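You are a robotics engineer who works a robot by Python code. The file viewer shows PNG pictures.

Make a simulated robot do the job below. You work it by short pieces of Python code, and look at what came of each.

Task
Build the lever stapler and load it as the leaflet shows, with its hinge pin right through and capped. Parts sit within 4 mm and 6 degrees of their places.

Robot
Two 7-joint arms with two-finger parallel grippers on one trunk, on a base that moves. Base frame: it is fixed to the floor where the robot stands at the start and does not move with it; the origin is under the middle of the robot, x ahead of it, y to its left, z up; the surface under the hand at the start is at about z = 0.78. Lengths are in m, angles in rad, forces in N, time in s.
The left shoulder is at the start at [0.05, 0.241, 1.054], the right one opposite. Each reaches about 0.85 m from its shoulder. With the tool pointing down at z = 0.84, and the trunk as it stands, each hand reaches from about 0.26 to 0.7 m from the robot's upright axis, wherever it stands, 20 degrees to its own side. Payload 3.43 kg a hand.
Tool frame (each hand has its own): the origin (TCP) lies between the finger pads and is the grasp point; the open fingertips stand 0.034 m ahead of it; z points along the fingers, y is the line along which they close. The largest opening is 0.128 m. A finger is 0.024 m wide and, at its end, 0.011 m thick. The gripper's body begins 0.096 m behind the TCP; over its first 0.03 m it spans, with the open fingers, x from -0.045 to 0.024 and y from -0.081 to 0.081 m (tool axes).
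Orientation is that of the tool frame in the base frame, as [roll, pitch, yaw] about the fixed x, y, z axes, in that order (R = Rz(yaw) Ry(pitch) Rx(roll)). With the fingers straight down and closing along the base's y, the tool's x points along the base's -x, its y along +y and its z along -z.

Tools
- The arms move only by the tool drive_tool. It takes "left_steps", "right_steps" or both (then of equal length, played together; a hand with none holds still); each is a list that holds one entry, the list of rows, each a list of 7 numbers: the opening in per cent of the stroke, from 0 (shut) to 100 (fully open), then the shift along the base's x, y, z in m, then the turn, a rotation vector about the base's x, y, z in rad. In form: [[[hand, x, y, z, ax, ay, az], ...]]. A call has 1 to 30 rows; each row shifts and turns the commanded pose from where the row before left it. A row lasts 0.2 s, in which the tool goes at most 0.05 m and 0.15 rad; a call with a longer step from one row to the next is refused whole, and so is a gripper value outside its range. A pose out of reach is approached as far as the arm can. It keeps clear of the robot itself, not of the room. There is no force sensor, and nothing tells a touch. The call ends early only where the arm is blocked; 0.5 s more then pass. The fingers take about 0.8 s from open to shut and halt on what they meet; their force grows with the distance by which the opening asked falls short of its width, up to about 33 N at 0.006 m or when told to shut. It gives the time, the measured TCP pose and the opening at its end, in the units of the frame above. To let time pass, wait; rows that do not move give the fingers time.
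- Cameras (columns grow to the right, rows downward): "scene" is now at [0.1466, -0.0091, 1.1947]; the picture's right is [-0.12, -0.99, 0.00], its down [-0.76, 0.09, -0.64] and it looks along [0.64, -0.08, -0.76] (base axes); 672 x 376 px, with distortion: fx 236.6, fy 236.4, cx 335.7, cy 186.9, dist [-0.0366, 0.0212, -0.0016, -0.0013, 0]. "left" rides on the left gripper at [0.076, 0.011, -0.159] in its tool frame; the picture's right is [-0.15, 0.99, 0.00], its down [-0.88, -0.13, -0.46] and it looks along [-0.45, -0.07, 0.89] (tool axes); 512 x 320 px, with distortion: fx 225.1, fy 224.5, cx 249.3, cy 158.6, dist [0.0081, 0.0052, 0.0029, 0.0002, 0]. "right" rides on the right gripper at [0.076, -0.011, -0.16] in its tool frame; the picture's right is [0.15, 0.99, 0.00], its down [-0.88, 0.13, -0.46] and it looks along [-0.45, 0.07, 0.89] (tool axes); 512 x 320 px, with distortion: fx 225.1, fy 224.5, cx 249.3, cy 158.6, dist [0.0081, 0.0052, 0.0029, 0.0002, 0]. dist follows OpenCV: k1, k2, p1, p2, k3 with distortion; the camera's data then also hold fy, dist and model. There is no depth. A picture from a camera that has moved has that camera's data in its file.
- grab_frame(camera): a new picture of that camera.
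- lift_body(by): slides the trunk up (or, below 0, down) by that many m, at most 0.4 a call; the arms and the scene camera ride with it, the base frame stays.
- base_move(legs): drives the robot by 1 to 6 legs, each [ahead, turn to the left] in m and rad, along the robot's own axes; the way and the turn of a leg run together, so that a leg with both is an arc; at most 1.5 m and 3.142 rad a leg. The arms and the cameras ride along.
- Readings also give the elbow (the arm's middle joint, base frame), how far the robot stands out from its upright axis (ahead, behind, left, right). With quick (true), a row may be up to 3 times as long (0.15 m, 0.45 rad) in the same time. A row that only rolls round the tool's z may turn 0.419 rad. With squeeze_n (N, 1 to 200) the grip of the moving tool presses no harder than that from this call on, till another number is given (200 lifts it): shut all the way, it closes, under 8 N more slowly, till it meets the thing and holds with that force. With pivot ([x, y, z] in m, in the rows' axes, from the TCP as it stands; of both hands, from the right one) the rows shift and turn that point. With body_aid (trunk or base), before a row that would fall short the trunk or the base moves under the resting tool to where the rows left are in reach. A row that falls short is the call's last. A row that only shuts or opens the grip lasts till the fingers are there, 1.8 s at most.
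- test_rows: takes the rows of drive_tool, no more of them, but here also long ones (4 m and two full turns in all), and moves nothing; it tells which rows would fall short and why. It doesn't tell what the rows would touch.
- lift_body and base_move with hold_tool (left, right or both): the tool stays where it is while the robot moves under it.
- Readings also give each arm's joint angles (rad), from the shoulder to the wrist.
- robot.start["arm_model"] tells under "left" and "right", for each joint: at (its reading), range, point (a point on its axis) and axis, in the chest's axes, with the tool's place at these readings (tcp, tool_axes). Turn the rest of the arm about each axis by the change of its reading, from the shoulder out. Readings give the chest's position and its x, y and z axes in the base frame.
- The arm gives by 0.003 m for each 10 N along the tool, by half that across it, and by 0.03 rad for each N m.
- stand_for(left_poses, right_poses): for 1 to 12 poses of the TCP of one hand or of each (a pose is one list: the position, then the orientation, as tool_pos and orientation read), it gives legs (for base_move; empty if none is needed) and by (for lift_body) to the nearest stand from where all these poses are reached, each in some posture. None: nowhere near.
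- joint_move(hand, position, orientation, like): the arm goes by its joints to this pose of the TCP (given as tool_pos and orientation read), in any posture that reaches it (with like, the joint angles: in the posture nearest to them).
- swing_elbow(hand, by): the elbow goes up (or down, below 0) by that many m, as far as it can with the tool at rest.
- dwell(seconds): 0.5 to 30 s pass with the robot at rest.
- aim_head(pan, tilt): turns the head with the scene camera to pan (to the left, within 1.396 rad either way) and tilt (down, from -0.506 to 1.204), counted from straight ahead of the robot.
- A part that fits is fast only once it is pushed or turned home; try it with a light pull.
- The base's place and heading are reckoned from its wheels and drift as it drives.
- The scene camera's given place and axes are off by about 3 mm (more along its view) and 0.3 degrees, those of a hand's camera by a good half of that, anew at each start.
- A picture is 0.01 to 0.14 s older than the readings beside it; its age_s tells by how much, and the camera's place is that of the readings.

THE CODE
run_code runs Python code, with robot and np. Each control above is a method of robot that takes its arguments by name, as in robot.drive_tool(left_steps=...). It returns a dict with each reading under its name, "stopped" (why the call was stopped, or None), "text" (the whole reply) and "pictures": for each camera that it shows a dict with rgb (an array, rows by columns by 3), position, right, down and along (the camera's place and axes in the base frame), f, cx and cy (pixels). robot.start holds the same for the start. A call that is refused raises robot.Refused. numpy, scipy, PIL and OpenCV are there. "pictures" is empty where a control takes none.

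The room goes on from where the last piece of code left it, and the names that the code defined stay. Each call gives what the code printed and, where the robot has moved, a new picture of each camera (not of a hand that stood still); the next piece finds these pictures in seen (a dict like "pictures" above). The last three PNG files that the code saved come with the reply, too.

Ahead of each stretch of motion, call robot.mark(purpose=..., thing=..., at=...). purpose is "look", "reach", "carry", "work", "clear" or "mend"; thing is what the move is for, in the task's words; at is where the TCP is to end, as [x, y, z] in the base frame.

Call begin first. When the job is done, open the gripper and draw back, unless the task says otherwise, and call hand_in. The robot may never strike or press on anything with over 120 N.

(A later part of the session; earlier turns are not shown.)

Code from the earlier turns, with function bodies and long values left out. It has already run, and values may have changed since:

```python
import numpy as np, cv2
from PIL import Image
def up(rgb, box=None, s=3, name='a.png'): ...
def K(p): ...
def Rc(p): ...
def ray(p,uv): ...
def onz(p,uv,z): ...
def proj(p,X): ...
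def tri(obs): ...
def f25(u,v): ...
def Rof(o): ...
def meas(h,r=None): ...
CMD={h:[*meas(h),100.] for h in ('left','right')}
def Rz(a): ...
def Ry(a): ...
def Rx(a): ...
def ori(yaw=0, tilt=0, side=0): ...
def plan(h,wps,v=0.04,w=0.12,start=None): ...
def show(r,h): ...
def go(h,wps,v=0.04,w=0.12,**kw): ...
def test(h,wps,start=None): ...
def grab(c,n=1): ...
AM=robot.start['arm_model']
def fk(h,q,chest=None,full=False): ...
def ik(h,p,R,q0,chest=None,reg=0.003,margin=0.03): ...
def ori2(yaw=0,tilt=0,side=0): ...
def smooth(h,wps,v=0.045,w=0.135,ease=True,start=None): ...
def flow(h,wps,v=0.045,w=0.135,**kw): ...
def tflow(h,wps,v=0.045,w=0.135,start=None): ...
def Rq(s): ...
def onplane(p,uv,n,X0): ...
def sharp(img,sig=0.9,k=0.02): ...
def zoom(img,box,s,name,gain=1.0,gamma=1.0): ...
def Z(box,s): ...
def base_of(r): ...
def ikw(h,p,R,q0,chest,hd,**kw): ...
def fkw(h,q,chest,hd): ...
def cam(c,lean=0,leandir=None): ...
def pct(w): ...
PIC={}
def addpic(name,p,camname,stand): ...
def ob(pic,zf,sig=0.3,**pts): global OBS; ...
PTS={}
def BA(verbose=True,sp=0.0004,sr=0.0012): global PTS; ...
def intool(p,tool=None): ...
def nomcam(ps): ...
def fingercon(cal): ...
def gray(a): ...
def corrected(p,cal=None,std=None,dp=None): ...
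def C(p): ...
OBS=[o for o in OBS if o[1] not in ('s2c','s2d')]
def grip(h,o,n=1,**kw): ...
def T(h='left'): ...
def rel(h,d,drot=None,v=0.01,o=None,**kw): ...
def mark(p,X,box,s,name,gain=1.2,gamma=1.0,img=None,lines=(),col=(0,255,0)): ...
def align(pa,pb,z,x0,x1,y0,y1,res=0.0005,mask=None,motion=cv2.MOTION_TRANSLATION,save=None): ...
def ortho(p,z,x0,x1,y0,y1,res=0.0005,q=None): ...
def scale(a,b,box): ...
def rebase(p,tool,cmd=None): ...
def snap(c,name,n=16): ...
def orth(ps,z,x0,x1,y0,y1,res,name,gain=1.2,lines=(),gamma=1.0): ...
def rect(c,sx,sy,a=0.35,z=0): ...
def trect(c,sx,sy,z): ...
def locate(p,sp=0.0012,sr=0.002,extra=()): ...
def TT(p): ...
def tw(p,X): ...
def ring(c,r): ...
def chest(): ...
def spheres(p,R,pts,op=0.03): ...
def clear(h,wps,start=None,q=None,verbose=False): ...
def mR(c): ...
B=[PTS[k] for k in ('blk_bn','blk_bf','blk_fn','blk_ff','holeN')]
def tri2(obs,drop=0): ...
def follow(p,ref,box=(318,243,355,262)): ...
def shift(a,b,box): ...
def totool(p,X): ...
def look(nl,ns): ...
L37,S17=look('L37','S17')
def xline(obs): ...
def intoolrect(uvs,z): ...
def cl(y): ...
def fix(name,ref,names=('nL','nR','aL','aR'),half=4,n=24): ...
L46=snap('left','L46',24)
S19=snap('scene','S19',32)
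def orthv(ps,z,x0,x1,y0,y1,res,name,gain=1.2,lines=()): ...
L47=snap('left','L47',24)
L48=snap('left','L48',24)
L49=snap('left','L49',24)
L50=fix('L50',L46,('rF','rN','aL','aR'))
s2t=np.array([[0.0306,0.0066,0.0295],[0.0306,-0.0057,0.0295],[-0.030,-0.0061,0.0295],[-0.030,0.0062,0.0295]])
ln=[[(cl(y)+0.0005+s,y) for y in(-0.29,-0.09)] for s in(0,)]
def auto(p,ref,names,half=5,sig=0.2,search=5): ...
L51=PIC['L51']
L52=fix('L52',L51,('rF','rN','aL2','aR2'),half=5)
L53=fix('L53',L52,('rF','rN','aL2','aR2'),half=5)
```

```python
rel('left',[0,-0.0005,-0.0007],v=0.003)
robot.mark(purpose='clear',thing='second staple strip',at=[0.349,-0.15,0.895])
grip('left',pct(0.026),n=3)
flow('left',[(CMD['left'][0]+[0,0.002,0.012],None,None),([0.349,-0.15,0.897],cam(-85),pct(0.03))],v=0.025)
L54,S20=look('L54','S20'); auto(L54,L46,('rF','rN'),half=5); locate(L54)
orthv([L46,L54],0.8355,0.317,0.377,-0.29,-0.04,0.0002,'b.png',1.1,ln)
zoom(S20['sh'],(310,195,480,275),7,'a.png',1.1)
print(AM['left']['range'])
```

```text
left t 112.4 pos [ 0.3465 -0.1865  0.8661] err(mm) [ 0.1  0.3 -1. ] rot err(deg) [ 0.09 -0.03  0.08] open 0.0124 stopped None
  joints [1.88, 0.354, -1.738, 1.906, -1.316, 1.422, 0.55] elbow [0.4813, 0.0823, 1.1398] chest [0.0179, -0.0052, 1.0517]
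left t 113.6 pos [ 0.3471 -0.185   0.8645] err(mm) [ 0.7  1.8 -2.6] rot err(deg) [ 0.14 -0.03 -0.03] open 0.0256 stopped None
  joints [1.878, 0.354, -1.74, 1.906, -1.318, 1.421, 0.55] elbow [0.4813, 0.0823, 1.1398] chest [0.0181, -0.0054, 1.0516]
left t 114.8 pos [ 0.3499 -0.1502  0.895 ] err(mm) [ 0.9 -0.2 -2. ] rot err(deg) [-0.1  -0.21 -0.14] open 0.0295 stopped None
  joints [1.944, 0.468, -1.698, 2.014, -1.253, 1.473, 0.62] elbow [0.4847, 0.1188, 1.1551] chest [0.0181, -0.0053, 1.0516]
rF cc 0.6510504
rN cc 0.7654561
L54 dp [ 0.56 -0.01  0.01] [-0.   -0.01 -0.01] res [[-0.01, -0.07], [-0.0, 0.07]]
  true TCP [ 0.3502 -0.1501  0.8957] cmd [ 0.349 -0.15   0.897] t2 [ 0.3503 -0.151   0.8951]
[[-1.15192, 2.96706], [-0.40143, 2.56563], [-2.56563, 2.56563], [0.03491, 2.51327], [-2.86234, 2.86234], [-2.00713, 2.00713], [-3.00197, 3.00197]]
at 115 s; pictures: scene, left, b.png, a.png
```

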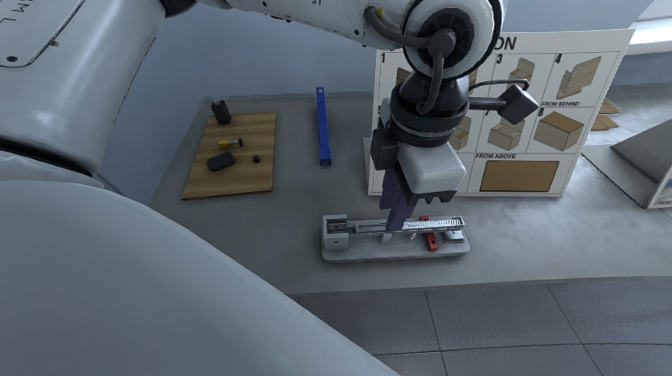

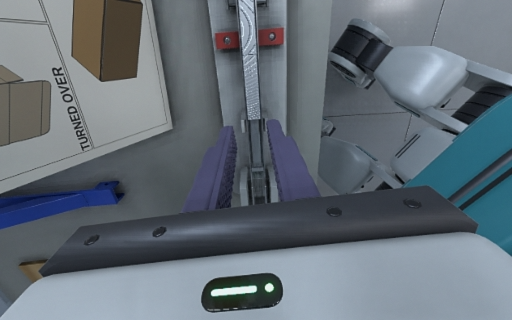

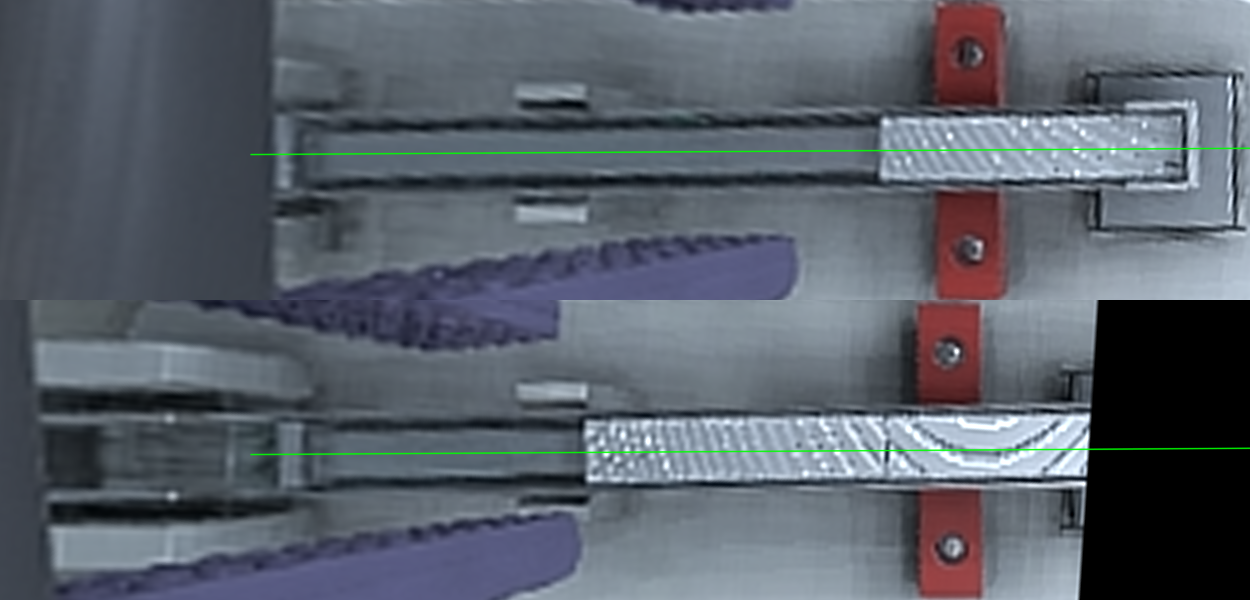

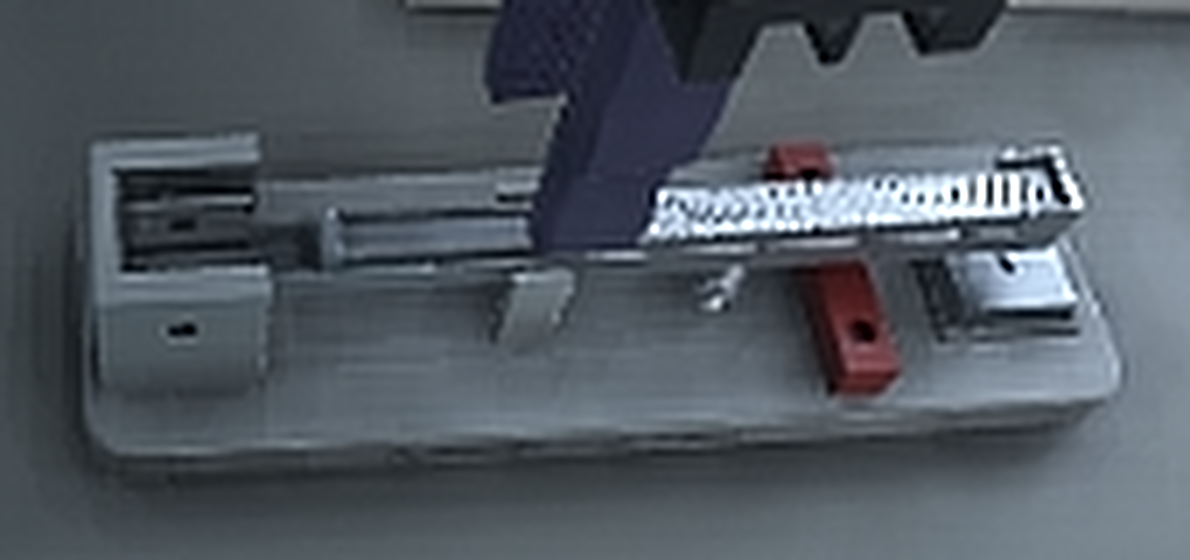

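```python
mark(L54,B,(226,100,286,210),10,'a.png',1.3)
def rot_ortho(p,z,c,az,l,w,res,gain=1.2,gamma=1.0):
    a=np.radians(az); u=np.array([np.cos(a),np.sin(a),0]); v=np.array([np.sin(a),-np.cos(a),0])
    U,V=np.meshgrid(np.arange(-l/2,l/2,res),np.arange(-w/2,w/2,res))
    X=np.array([c[0],c[1],z])+U[...,None]*u+V[...,None]*v
    uv=proj(C(p),X.reshape(-1,3)).reshape(*U.shape,2).astype(np.float32)
    im=cv2.remap(p['sh'].astype(np.float32),uv[...,0],uv[...,1],cv2.INTER_CUBIC)
    return (255*(np.clip(im*gain,0,255)/255)**gamma).astype(np.uint8)
pc=np.array([0.6202,0.190])
Image.fromarray(np.vstack([rot_ortho(p,0.8036,pc,100.2,0.08,0.03,0.0001,1.5,0.8) for p in (L47,L48,L49)])).save('b.png')
print([ (o[0],o[1]) for o in OBS if o[1] in('k1','k2','y1')])
```

```text
[('L2', 'y1'), ('L3', 'y1'), ('L18', 'y1'), ('L19', 'k1'), ('L19', 'k2'), ('L19', 'y1'), ('L4', 'k1'), ('L4', 'k2'), ('L4', 'y1'), ('L18', 'k1'), ('L18', 'k2'), ('L47', 'y1'), ('L48', 'y1'), ('L49', 'y1')]
at 115 s; pictures: a.png, b.png
```

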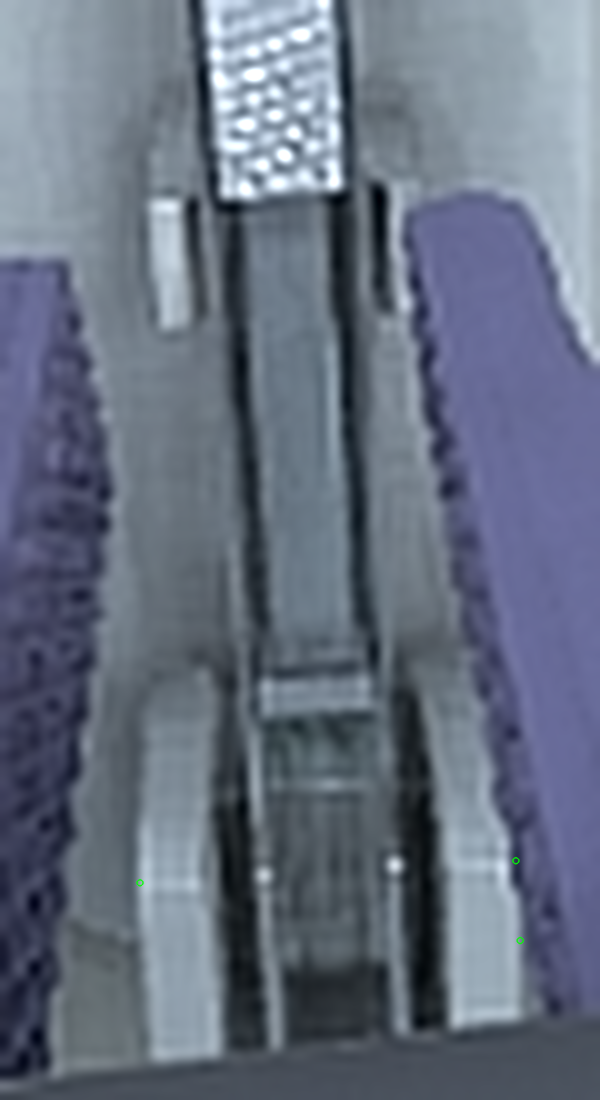

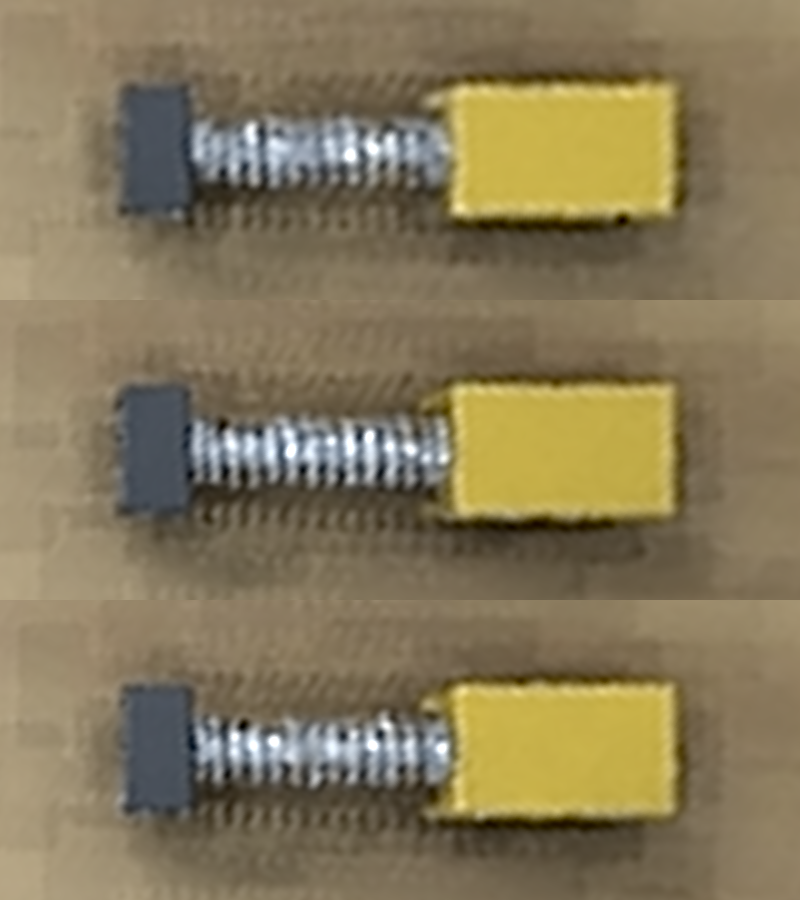

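```python
ims=[zoom(S['sh'],(315,208,365,245),14,'a.png',1.6,0.8) for S in (S17,S19,S20)]
ims2=[zoom(S['sh'],(430,208,480,245),14,'a.png',1.0) for S in (S17,S19,S20)]
Image.fromarray(np.hstack([np.vstack(ims),np.vstack(ims2)])).save('a.png')
for nm,S in (('S17',S17),('S19',S19)):
    print(nm,'block',shift(S['avg'],S20['avg'],(318,232,352,262)),'wall',shift(S['avg'],S20['avg'],(352,221,366,238)),'nose',shift(S['avg'],S20['avg'],(456,213,470,231)),'lug',shift(S['avg'],S20['avg'],(328,221,345,231)))
for n in ['L35','L36','L37']: print(n,TT(PIC[n])[0],C(PIC[n])['position'])
orthv([PIC['L36'],L37,L46,L50,L51,L54],0.835,0.332,0.362,-0.13,-0.04,0.0001,'b.png',1.4)
```

```text
S17 block [ 0.1619 -0.0644] wall [ 0.2177 -0.2629] nose [ 0.1539 -1.1354] lug [-0.1091 -0.0455]
S19 block [ 0.1489 -0.1512] wall [-0.0454 -0.1185] nose [ 0.1394 -0.5055] lug [-0.1502  0.0484]
L35 [ 0.3466 -0.2221  0.8599] [ 0.3378 -0.359   0.9743]
L36 [ 0.3466 -0.2225  0.8598] [ 0.3379 -0.3596  0.9739]
L37 [ 0.3518 -0.1737  0.8938] [ 0.342  -0.2484  1.0556]
at 115 s; pictures: a.png, b.png
```

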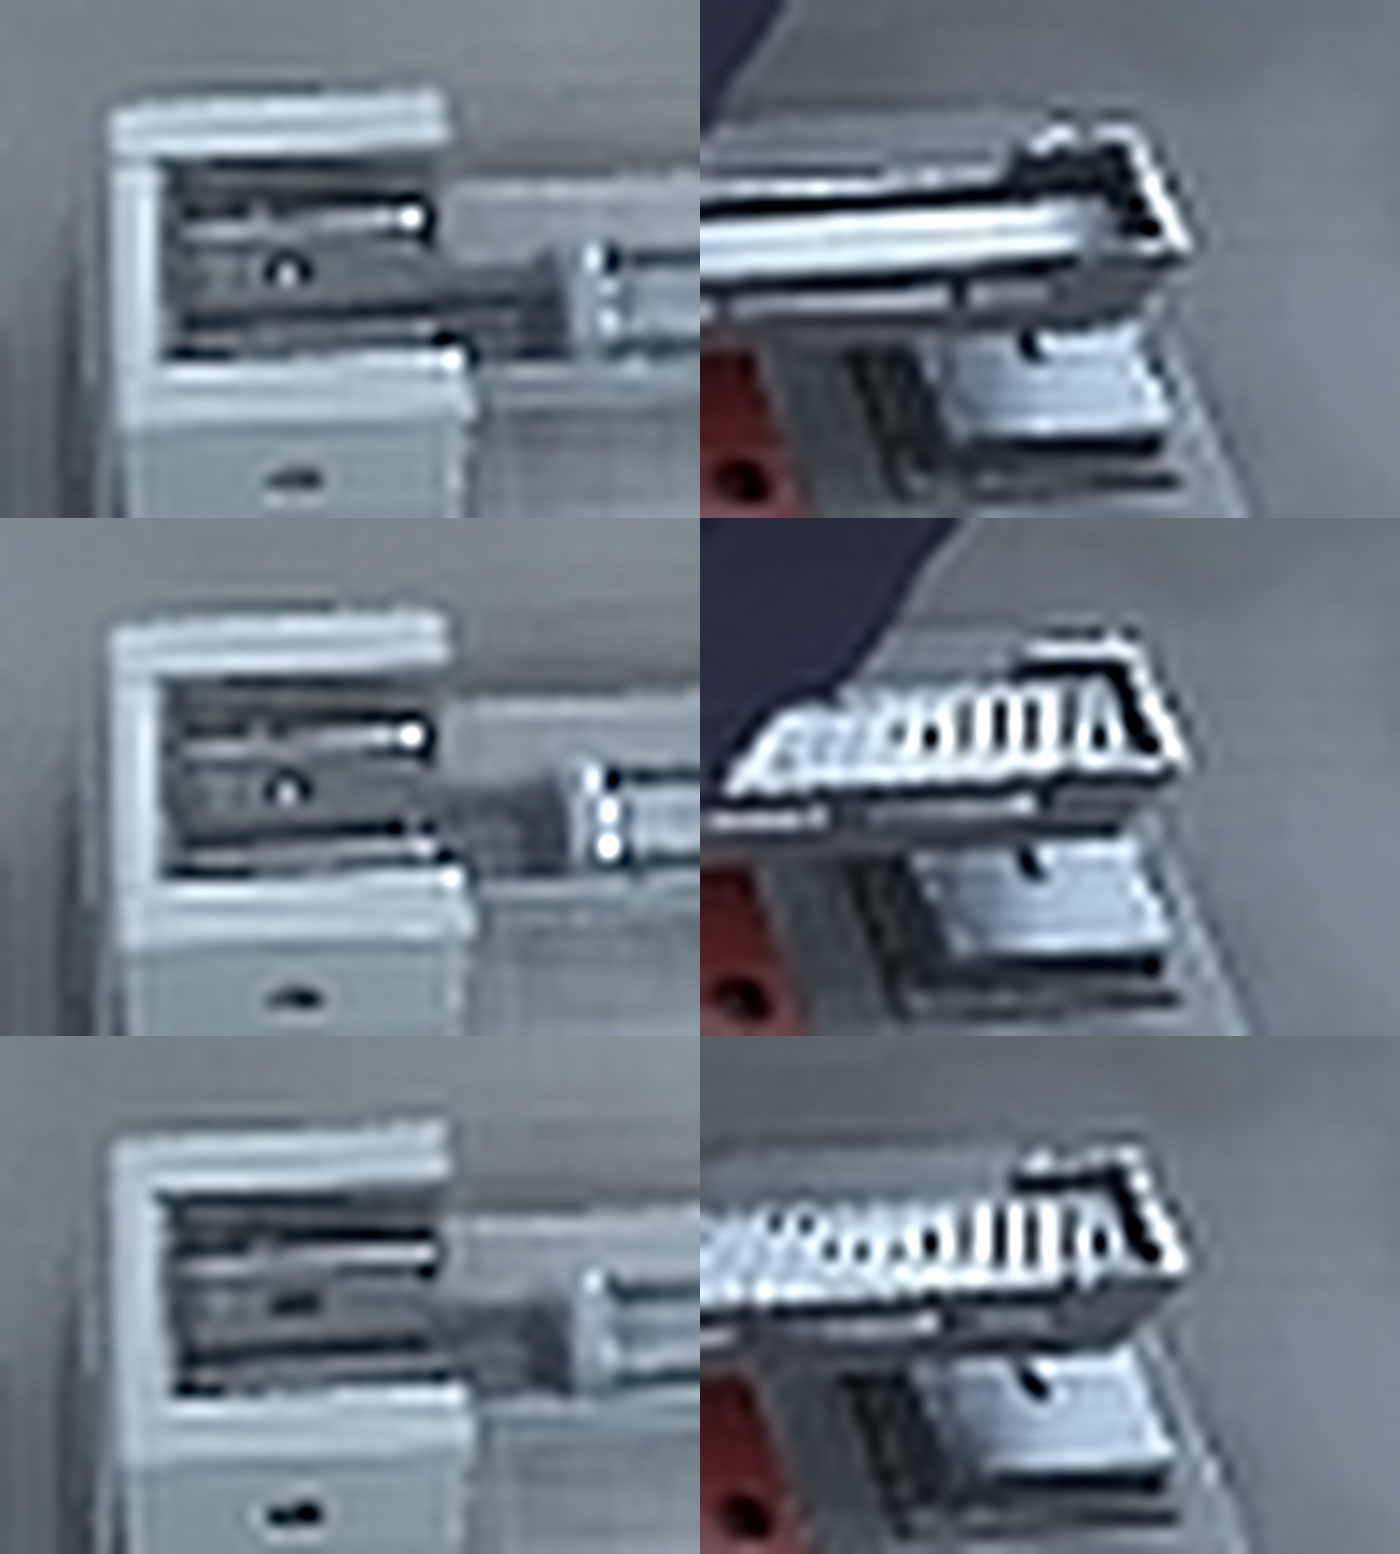

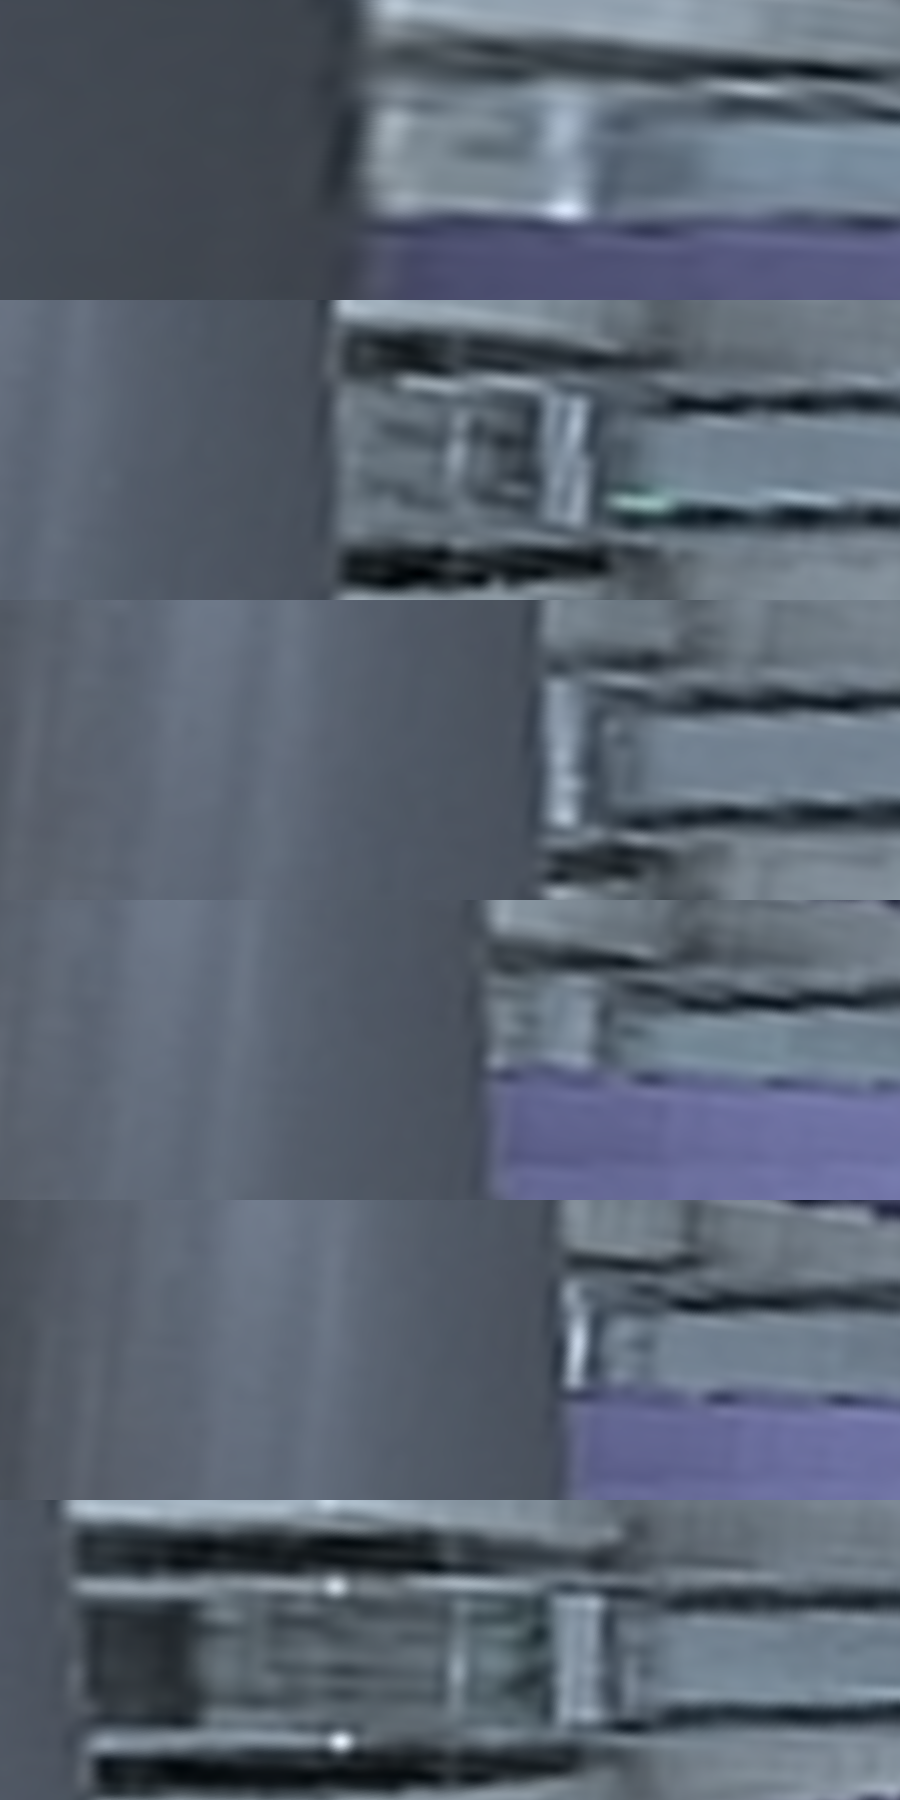

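```python
orth([L47,L49],0.80,0.52,0.64,0.15,0.25,0.0002,'a.png',1.8,gamma=0.8)
yc=np.array([PTS[k] for k in ['y1','y2','y3','y4']]).mean(0); print(yc)
cp=-79.8
wpsP=[([0.375,-0.07,0.915],cam(-84),pct(0.03)),([0.50,0.08,0.912],cam(-82),pct(0.03)),([0.60,0.187,0.885],cam(cp),pct(0.03)),([yc[0],yc[1],0.858],cam(cp),pct(0.03))]
q=clear('left',wpsP)
t=tflow('left',wpsP+[([yc[0],yc[1],0.832],None,None)]); print(t['text'])
st=[np.array([yc[0],yc[1],0.832]),cam(cp),0]
wq=[([yc[0]-0.003,yc[1]-0.003,0.865],cam(cp-5),None),([0.56,0.14,0.91],cam(cp-50),None),([0.45,0.02,0.92],cam(-200),None),([0.36,-0.10,0.915],cam(-255),None),([0.3466,-0.144,0.89],cam(-269.4),None)]
q2=clear('left',wq,start=st,q=q,verbose=True)
```

```text
[0.6172 0.2061 0.8037]
leaflet clearance (0.09706501958325266, 'finger', 0) lowest (np.float64(0.938), 'body', 11) q end [ 1.93  1.52 -1.81  1.73 -1.54  1.69 -0.6 ] elbow [0.3941 0.4045 1.059 ]
12 rows
every row is in reach
every row is in reach
0 [0.6152 0.2042 0.8584] [ 1.93  1.52 -1.81  1.74 -1.53  1.69 -0.65] 0.0 0.228 cam
1 [0.6094 0.198  0.8765] [ 1.96  1.52 -1.79  1.75 -1.52  1.74 -0.75] 0.0 0.219 cam
2 [0.6017 0.1891 0.888 ] [ 1.98  1.51 -1.77  1.78 -1.5   1.77 -0.85] 0.0 0.211 cam
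3 [0.5925 0.1782 0.8966] [ 1.99  1.49 -1.76  1.82 -1.48  1.79 -0.93] 0.0 0.205 cam
4 [0.5824 0.1661 0.9028] [ 2.    1.48 -1.75  1.86 -1.46  1.8  -1.01] 0.0 0.201 cam
5 [0.5718 0.1536 0.907 ] [ 2.01  1.46 -1.74  1.89 -1.44  1.81 -1.08] 0.0 0.199 cam
6 [0.5613 0.1414 0.9097] [ 2.01  1.45 -1.73  1.93 -1.42  1.81 -1.16] 0.0 0.2 cam
7 [0.5508 0.1297 0.9117] [ 2.01  1.43 -1.73  1.97 -1.4   1.8  -1.24] 0.0 0.197 body
8 [0.5397 0.1177 0.9135] [ 2.01  1.41 -1.72  2.   -1.39  1.8  -1.31] 0.0 0.18 body
9 [0.5282 0.1055 0.915 ] [ 2.01  1.39 -1.72  2.04 -1.37  1.79 -1.39] 0.0 0.164 body
10 [0.5163 0.093  0.9164] [ 2.01  1.36 -1.71  2.07 -1.35  1.78 -1.46] 0.0 0.15 body
11 [0.5041 0.0802 0.9176] [ 2.01  1.33 -1.7   2.1  -1.33  1.77 -1.53] 0.0 0.139 body
12 [0.4917 0.067  0.9186] [ 2.01  1.29 -1.69  2.13 -1.31  1.76 -1.6 ] 0.0 0.132 body
13 [0.4792 0.0535 0.9193] [ 2.    1.25 -1.68  2.16 -1.29  1.74 -1.66] 0.0 0.127 body
14 [0.4668 0.0396 0.9198] [ 2.    1.21 -1.67  2.18 -1.28  1.73 -1.73] 0.0 0.127 body
15 [0.4544 0.0253 0.92  ] [ 1.99  1.16 -1.66  2.19 -1.26  1.71 -1.8 ] 0.0 0.13 body
16 [0.442  0.0107 0.92  ] [ 1.98  1.1  -1.65  2.21 -1.25  1.69 -1.87] 0.0 0.136 body
17 [ 0.4288 -0.0042  0.9198] [ 1.97  1.04 -1.64  2.21 -1.24  1.67 -1.93] 0.0 0.133 finger
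18 [ 0.4151 -0.0195  0.9195] [ 1.96  0.98 -1.62  2.22 -1.23  1.66 -2.  ] 0.0 0.128 finger
19 [ 0.4015 -0.0354  0.9189] [ 1.95  0.91 -1.61  2.22 -1.23  1.64 -2.06] 0.0 0.125 finger
20 [ 0.3884 -0.052   0.9182] [ 1.94  0.84 -1.59  2.21 -1.22  1.62 -2.13] 0.0 0.121 finger
21 [ 0.3762 -0.0696  0.9172] [ 1.92  0.76 -1.58  2.19 -1.23  1.61 -2.21] 0.0 0.118 finger
22 [ 0.3656 -0.0882  0.9159] [ 1.91  0.69 -1.57  2.16 -1.23  1.6  -2.3 ] 0.0 0.116 finger
23 [ 0.3568 -0.1083  0.9128] [ 1.89  0.61 -1.56  2.12 -1.25  1.6  -2.4 ] 0.0 0.115 finger
24 [ 0.3497 -0.1317  0.8984] [ 1.85  0.53 -1.58  2.07 -1.29  1.57 -2.5 ] 0.0 0.111 finger
25 [ 0.3466 -0.144   0.89  ] [ 1.83  0.48 -1.59  2.04 -1.32  1.56 -2.56] 0.0 0.109 finger
leaflet clearance (0.10924131091975954, 'finger', 25) lowest (np.float64(0.9383871123748461), 'body', 0) q end [ 1.83  0.48 -1.59  2.04 -1.32  1.56 -2.56] elbow [0.4924 0.1189 1.1241]
at 115 s; pictures: scene, a.png
```

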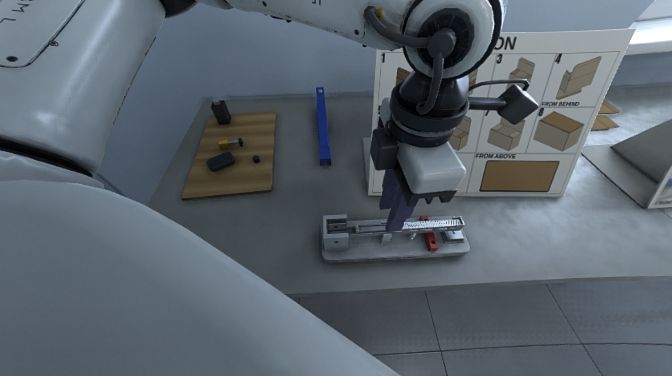

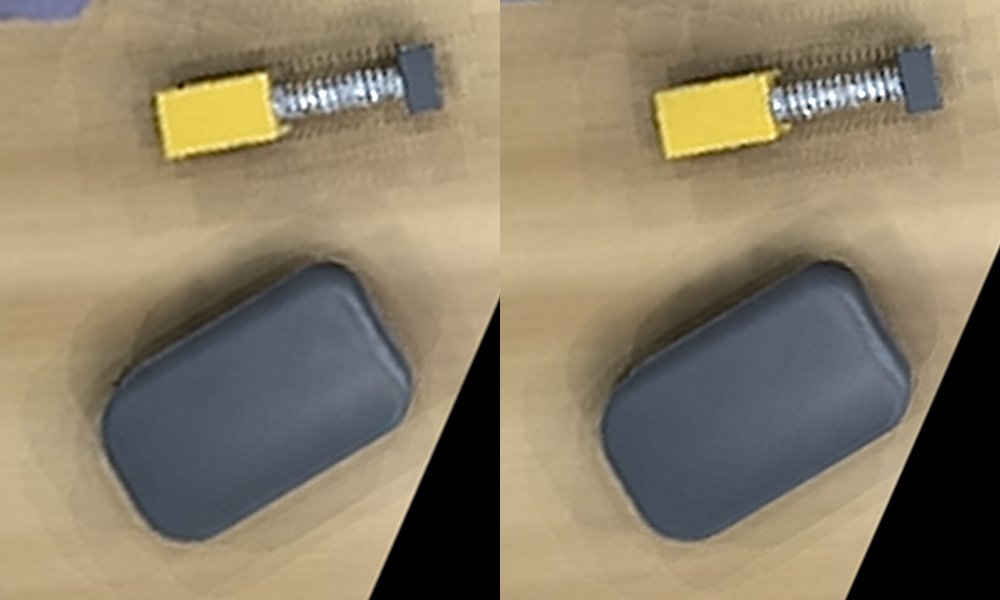

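```python
robot.mark(purpose='reach',thing='pusher',at=[float(yc[0]),float(yc[1]),0.8315])
wpsP[-1]=([yc[0]-0.0008,yc[1],0.848],cam(cp),pct(0.027))
flow('left',wpsP)
L55=fix('L55',L47,('y1','y2','y3','y4','k1','k2'),half=4)
PP=np.array([PTS[k] for k in ['y1','y2','y3','y4','k1','k2']])
mark(L55,PP,(196,60,316,180),8,'a.png',1.3)
print(totool(L55,PP))
```

```text
left t 117.8 pos [0.6184 0.2081 0.8465] err(mm) [ 2.   2.  -1.5] rot err(deg) [0.05 0.04 0.1 ] open 0.0295 stopped None
  joints [1.805, 1.536, -1.726, 1.731, -1.552, 1.648, -0.6] elbow [0.3942, 0.4035, 1.0581] chest [0.0187, -0.0063, 1.0547]
L55 dp [ 0.17  0.8  -4.05] [-0.03 -0.01  0.2 ] res [[0.64, -0.11], [0.11, -0.35], [-0.23, -0.52], [0.07, -0.08], [0.21, 0.75], [-0.74, 0.2]]
  true TCP [0.6186 0.2089 0.8425] cmd [0.6164 0.2061 0.848 ] t2 [0.6184 0.208  0.8481]
[[-0.0084  0.0082  0.0387]
 [ 0.0135  0.0085  0.0388]
 [ 0.0137 -0.0043  0.0387]
 [-0.0087 -0.0047  0.0388]
 [ 0.0463  0.0082  0.0399]
 [ 0.0467 -0.0043  0.0394]]
at 118 s; pictures: scene, left, a.png
```

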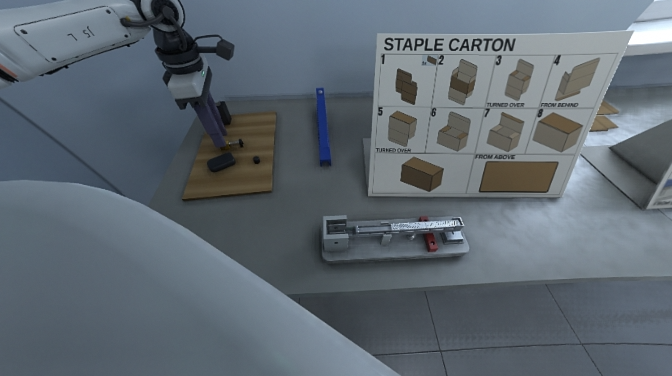

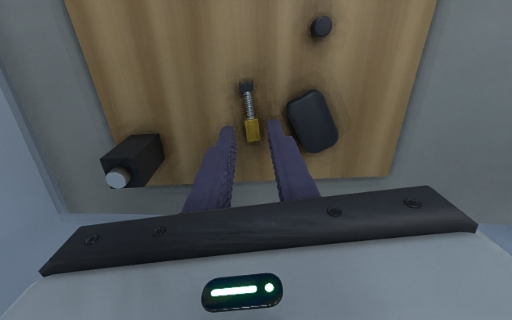

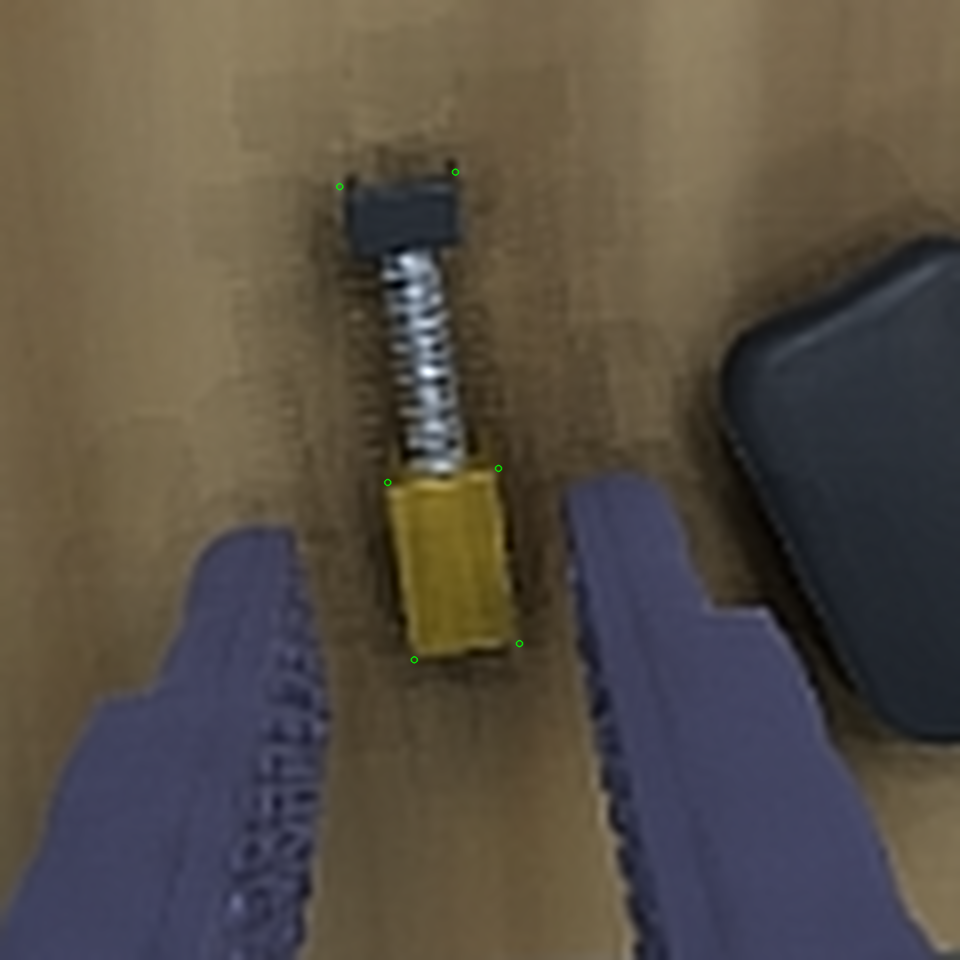

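```python
OBS=[o for o in OBS if o[0]!='L55']; L55['dp']=np.zeros(6)
a=mark(L55,[PTS['pinh'],PTS['hb'],PTS['hb2']],(95,125,175,205),10,'a.png',2.2,0.8)
b=mark(L55,[PTS['cap']],(280,0,360,80),10,'a.png',2.2,0.8)
Image.fromarray(np.hstack([a,b])).save('a.png')
```

```text
at 118 s; pictures: a.png
```

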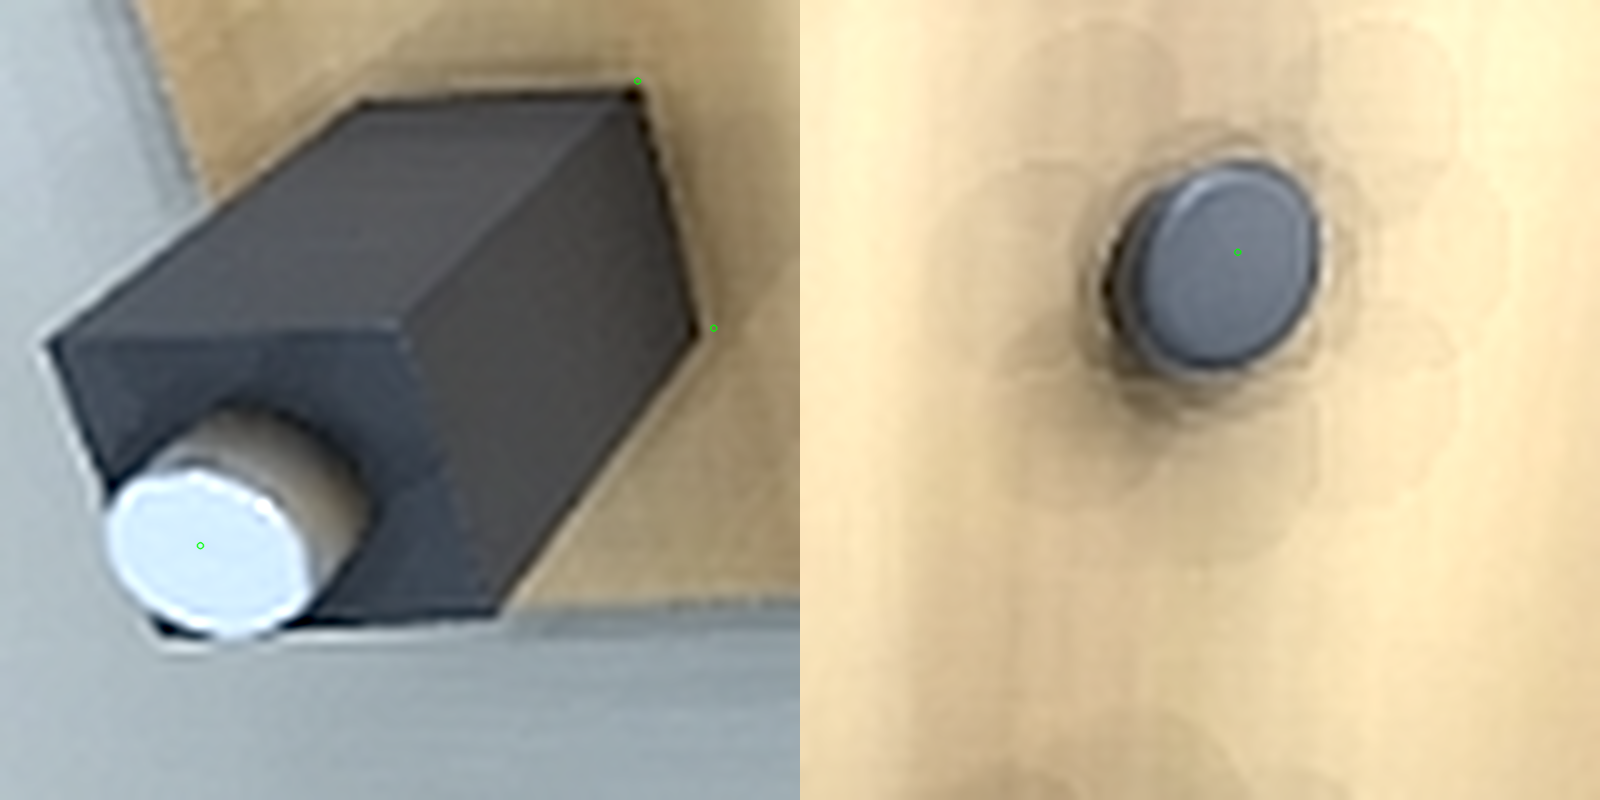

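```python
ob('L55',Z((196,60),8),y2=(497,472),y3=(390,486),y4=(416,657),y1=(517,643))
ob('L55',Z((95,125),10),pinh=(209,553)); ob('L55',Z((280,0),10),cap=(428,266))
locate(L55); print(totool(L55,PP))
kk=np.array([onz(C(L55),Z((196,60),8)(*uv),0.8036) for uv in [(346,197),(458,183),(352,258),(462,247)]]); print(kk,totool(L55,kk))
```

```text
L55 dp [ 0.2  -1.04  0.67] [-0.06  0.02 -0.08] res [[-0.2, -0.13], [-0.33, -0.1], [-0.22, 0.15], [-0.01, -0.14], [0.15, 0.06], [0.48, 0.09]]
  true TCP [0.6186 0.2071 0.8472] cmd [0.6164 0.2061 0.848 ] t2 [0.6184 0.208  0.8481]
[[-0.0102  0.0079  0.0434]
 [ 0.0117  0.0081  0.0436]
 [ 0.0119 -0.0047  0.0435]
 [-0.0105 -0.0049  0.0435]
 [ 0.0445  0.0076  0.0446]
 [ 0.0449 -0.0048  0.0441]]
[[0.6305 0.1636 0.8036]
 [0.6183 0.1618 0.8036]
 [0.6298 0.1702 0.8036]
 [0.6176 0.1686 0.8036]] [[ 0.0449 -0.004   0.0435]
 [ 0.0445  0.0083  0.0435]
 [ 0.0383 -0.0045  0.0435]
 [ 0.0377  0.0078  0.0435]]
at 118 s; pictures: none, as the robot has not moved
```

```python
go('left',[([CMD['left'][0][0]-0.0008,CMD['left'][0][1]-0.0003,0.8336],None,pct(0.023),0.008)])
L56=snap('left','L56',24); auto(L56,L55,('y1','y2','y3','y4','cap','pinh'),half=6); locate(L56)
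mark(L56,PP,(196,60,316,180),8,'a.png',1.3)
print(totool(L56,PP))
```

```text
left t 118.7 pos [0.6167 0.2053 0.8312] err(mm) [ 1.1 -0.5 -2.4] rot err(deg) [ 0.08 -0.14  0.16] open 0.0233 stopped None
  joints [1.773, 1.541, -1.742, 1.744, -1.562, 1.602, -0.593] elbow [0.3901, 0.4071, 1.0594] chest [0.0186, -0.0063, 1.0548]
y1 cc 0.82473075
y3 cc 0.84288585
y4 cc 0.84984785
pinh cc 0.84298176
L56 dp [0.39 0.83 1.21] [ 0.03  0.23 -0.07] res [[0.03, -0.79], [0.07, 0.98], [0.3, 1.56], [-0.1, -0.46], [-0.13, -0.54], [-0.14, -0.57]]
  true TCP [0.6171 0.2061 0.8324] cmd [0.6156 0.2058 0.8336] t2 [0.6168 0.2053 0.8315]
[[-0.0108  0.0061  0.0287]
 [ 0.011   0.0064  0.0288]
 [ 0.0113 -0.0064  0.0287]
 [-0.0111 -0.0067  0.0287]
 [ 0.0439  0.006   0.0298]
 [ 0.0443 -0.0064  0.0293]]
at 119 s; pictures: scene, left, a.png
```

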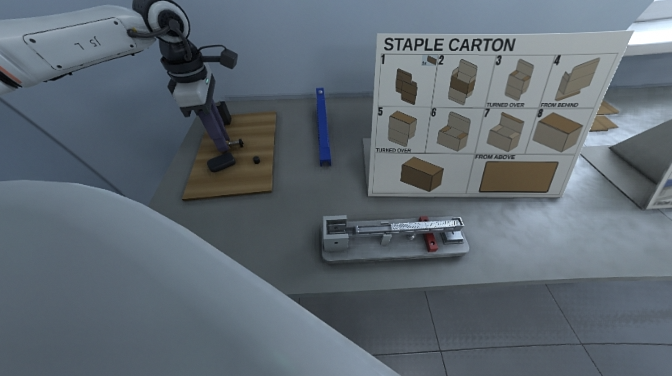

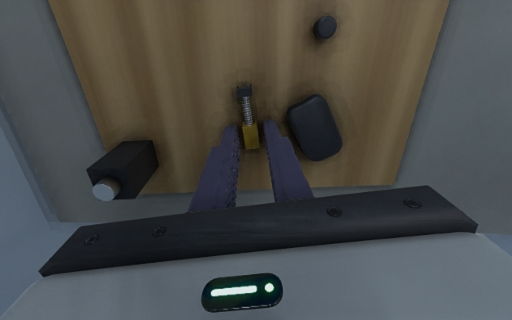

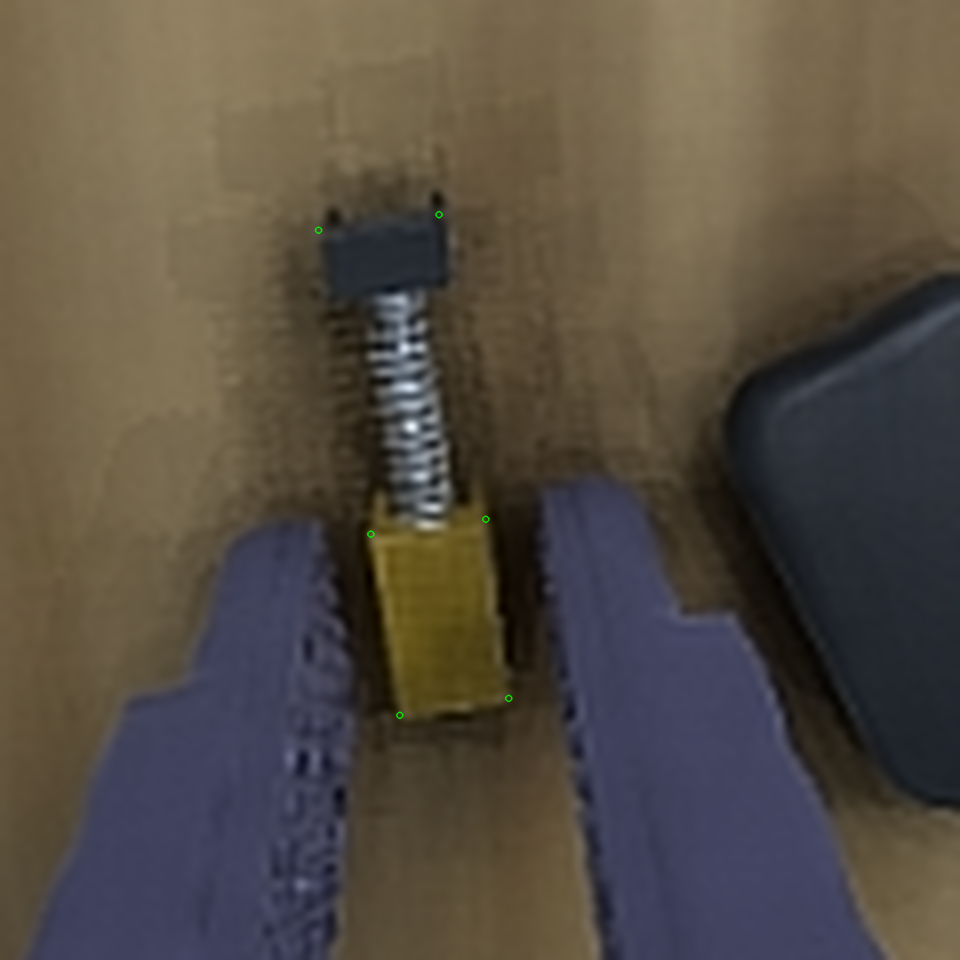

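```python
grip('left',0,squeeze_n=12)
L57=snap('left','L57',24); auto(L57,L55,('cap','pinh'),half=9); locate(L57)
mark(L57,PP,(196,60,316,180),8,'a.png',1.5)
wq=[([yc[0]-0.003,yc[1]-0.003,0.865],cam(cp-3),None),([0.56,0.14,0.91],cam(cp-50),None),([0.45,0.02,0.92],cam(-200),None),([0.36,-0.10,0.915],cam(-255),None),([0.3460,-0.1445,0.888],cam(-269.3),None)]
t=tflow('left',wq+[([0.346,-0.1445,0.867],None,None)]); print(t['text'])
```

```text
left t 120.2 pos [0.6169 0.2054 0.8312] err(mm) [ 1.3 -0.4 -2.4] rot err(deg) [ 0.08 -0.14  0.16] open 0.0125 stopped None
  joints [1.773, 1.541, -1.74, 1.744, -1.562, 1.6, -0.593] elbow [0.3901, 0.4071, 1.0594] chest [0.0187, -0.0063, 1.0547]
L57 dp [0.38 0.36 0.9 ] [ 0.01  0.01 -0.08] res [[0.04, 0.04], [-0.05, -0.03]]
  true TCP [0.6173 0.2058 0.8321] cmd [0.6156 0.2058 0.8336] t2 [0.6169 0.2053 0.8314]
27 rows
every row is in reach
every row is in reach
at 120 s; pictures: scene, left, a.png
```

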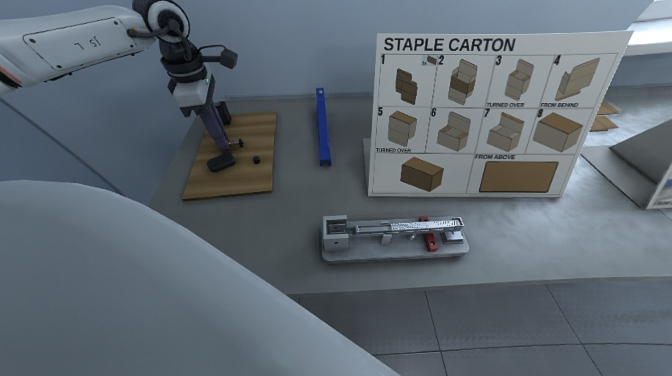

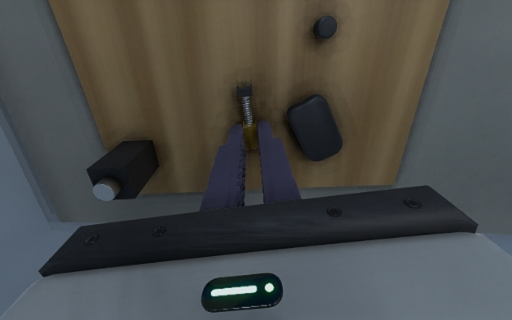

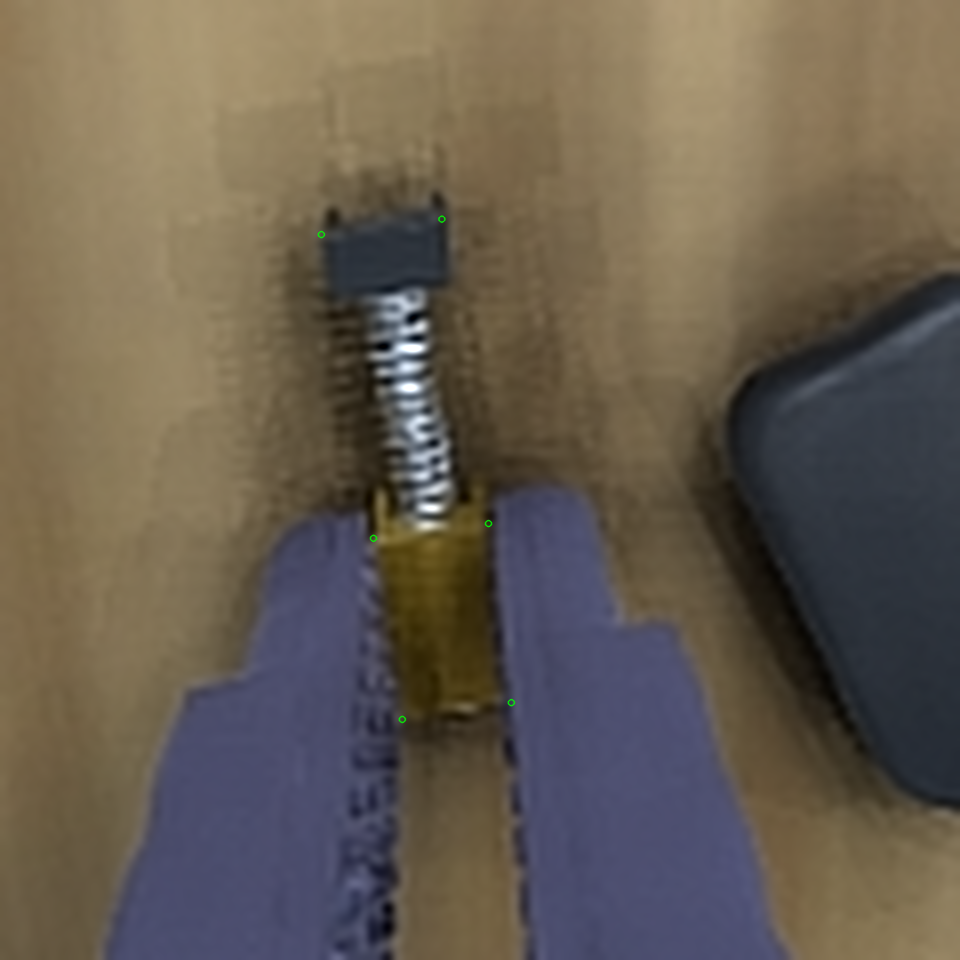

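```python
robot.mark(purpose='carry',thing='pusher',at=[0.3468,-0.1443,0.868])
wq[-1]=([0.3460,-0.1445,0.890],cam(-269.3),None)
flow('left',wq)
L58=snap('left','L58',24)
mark(L58,B[:4],(196,20,316,200),6,'a.png',1.3)
zoom(L58['sh'],(0,0,512,320),2.5,'b.png',1.2)
```

```text
left t 125.9 pos [ 0.3464 -0.1437  0.8894] err(mm) [ 0.4  0.8 -0.6] rot err(deg) [-0.17 -0.09 -0.06] open 0.0125 stopped None
  joints [1.754, 0.49, -1.531, 2.053, -1.372, 1.606, -2.536] elbow [0.4986, 0.1165, 1.1112] chest [0.0191, -0.0061, 1.0584]
at 126 s; pictures: scene, left, a.png, b.png
```

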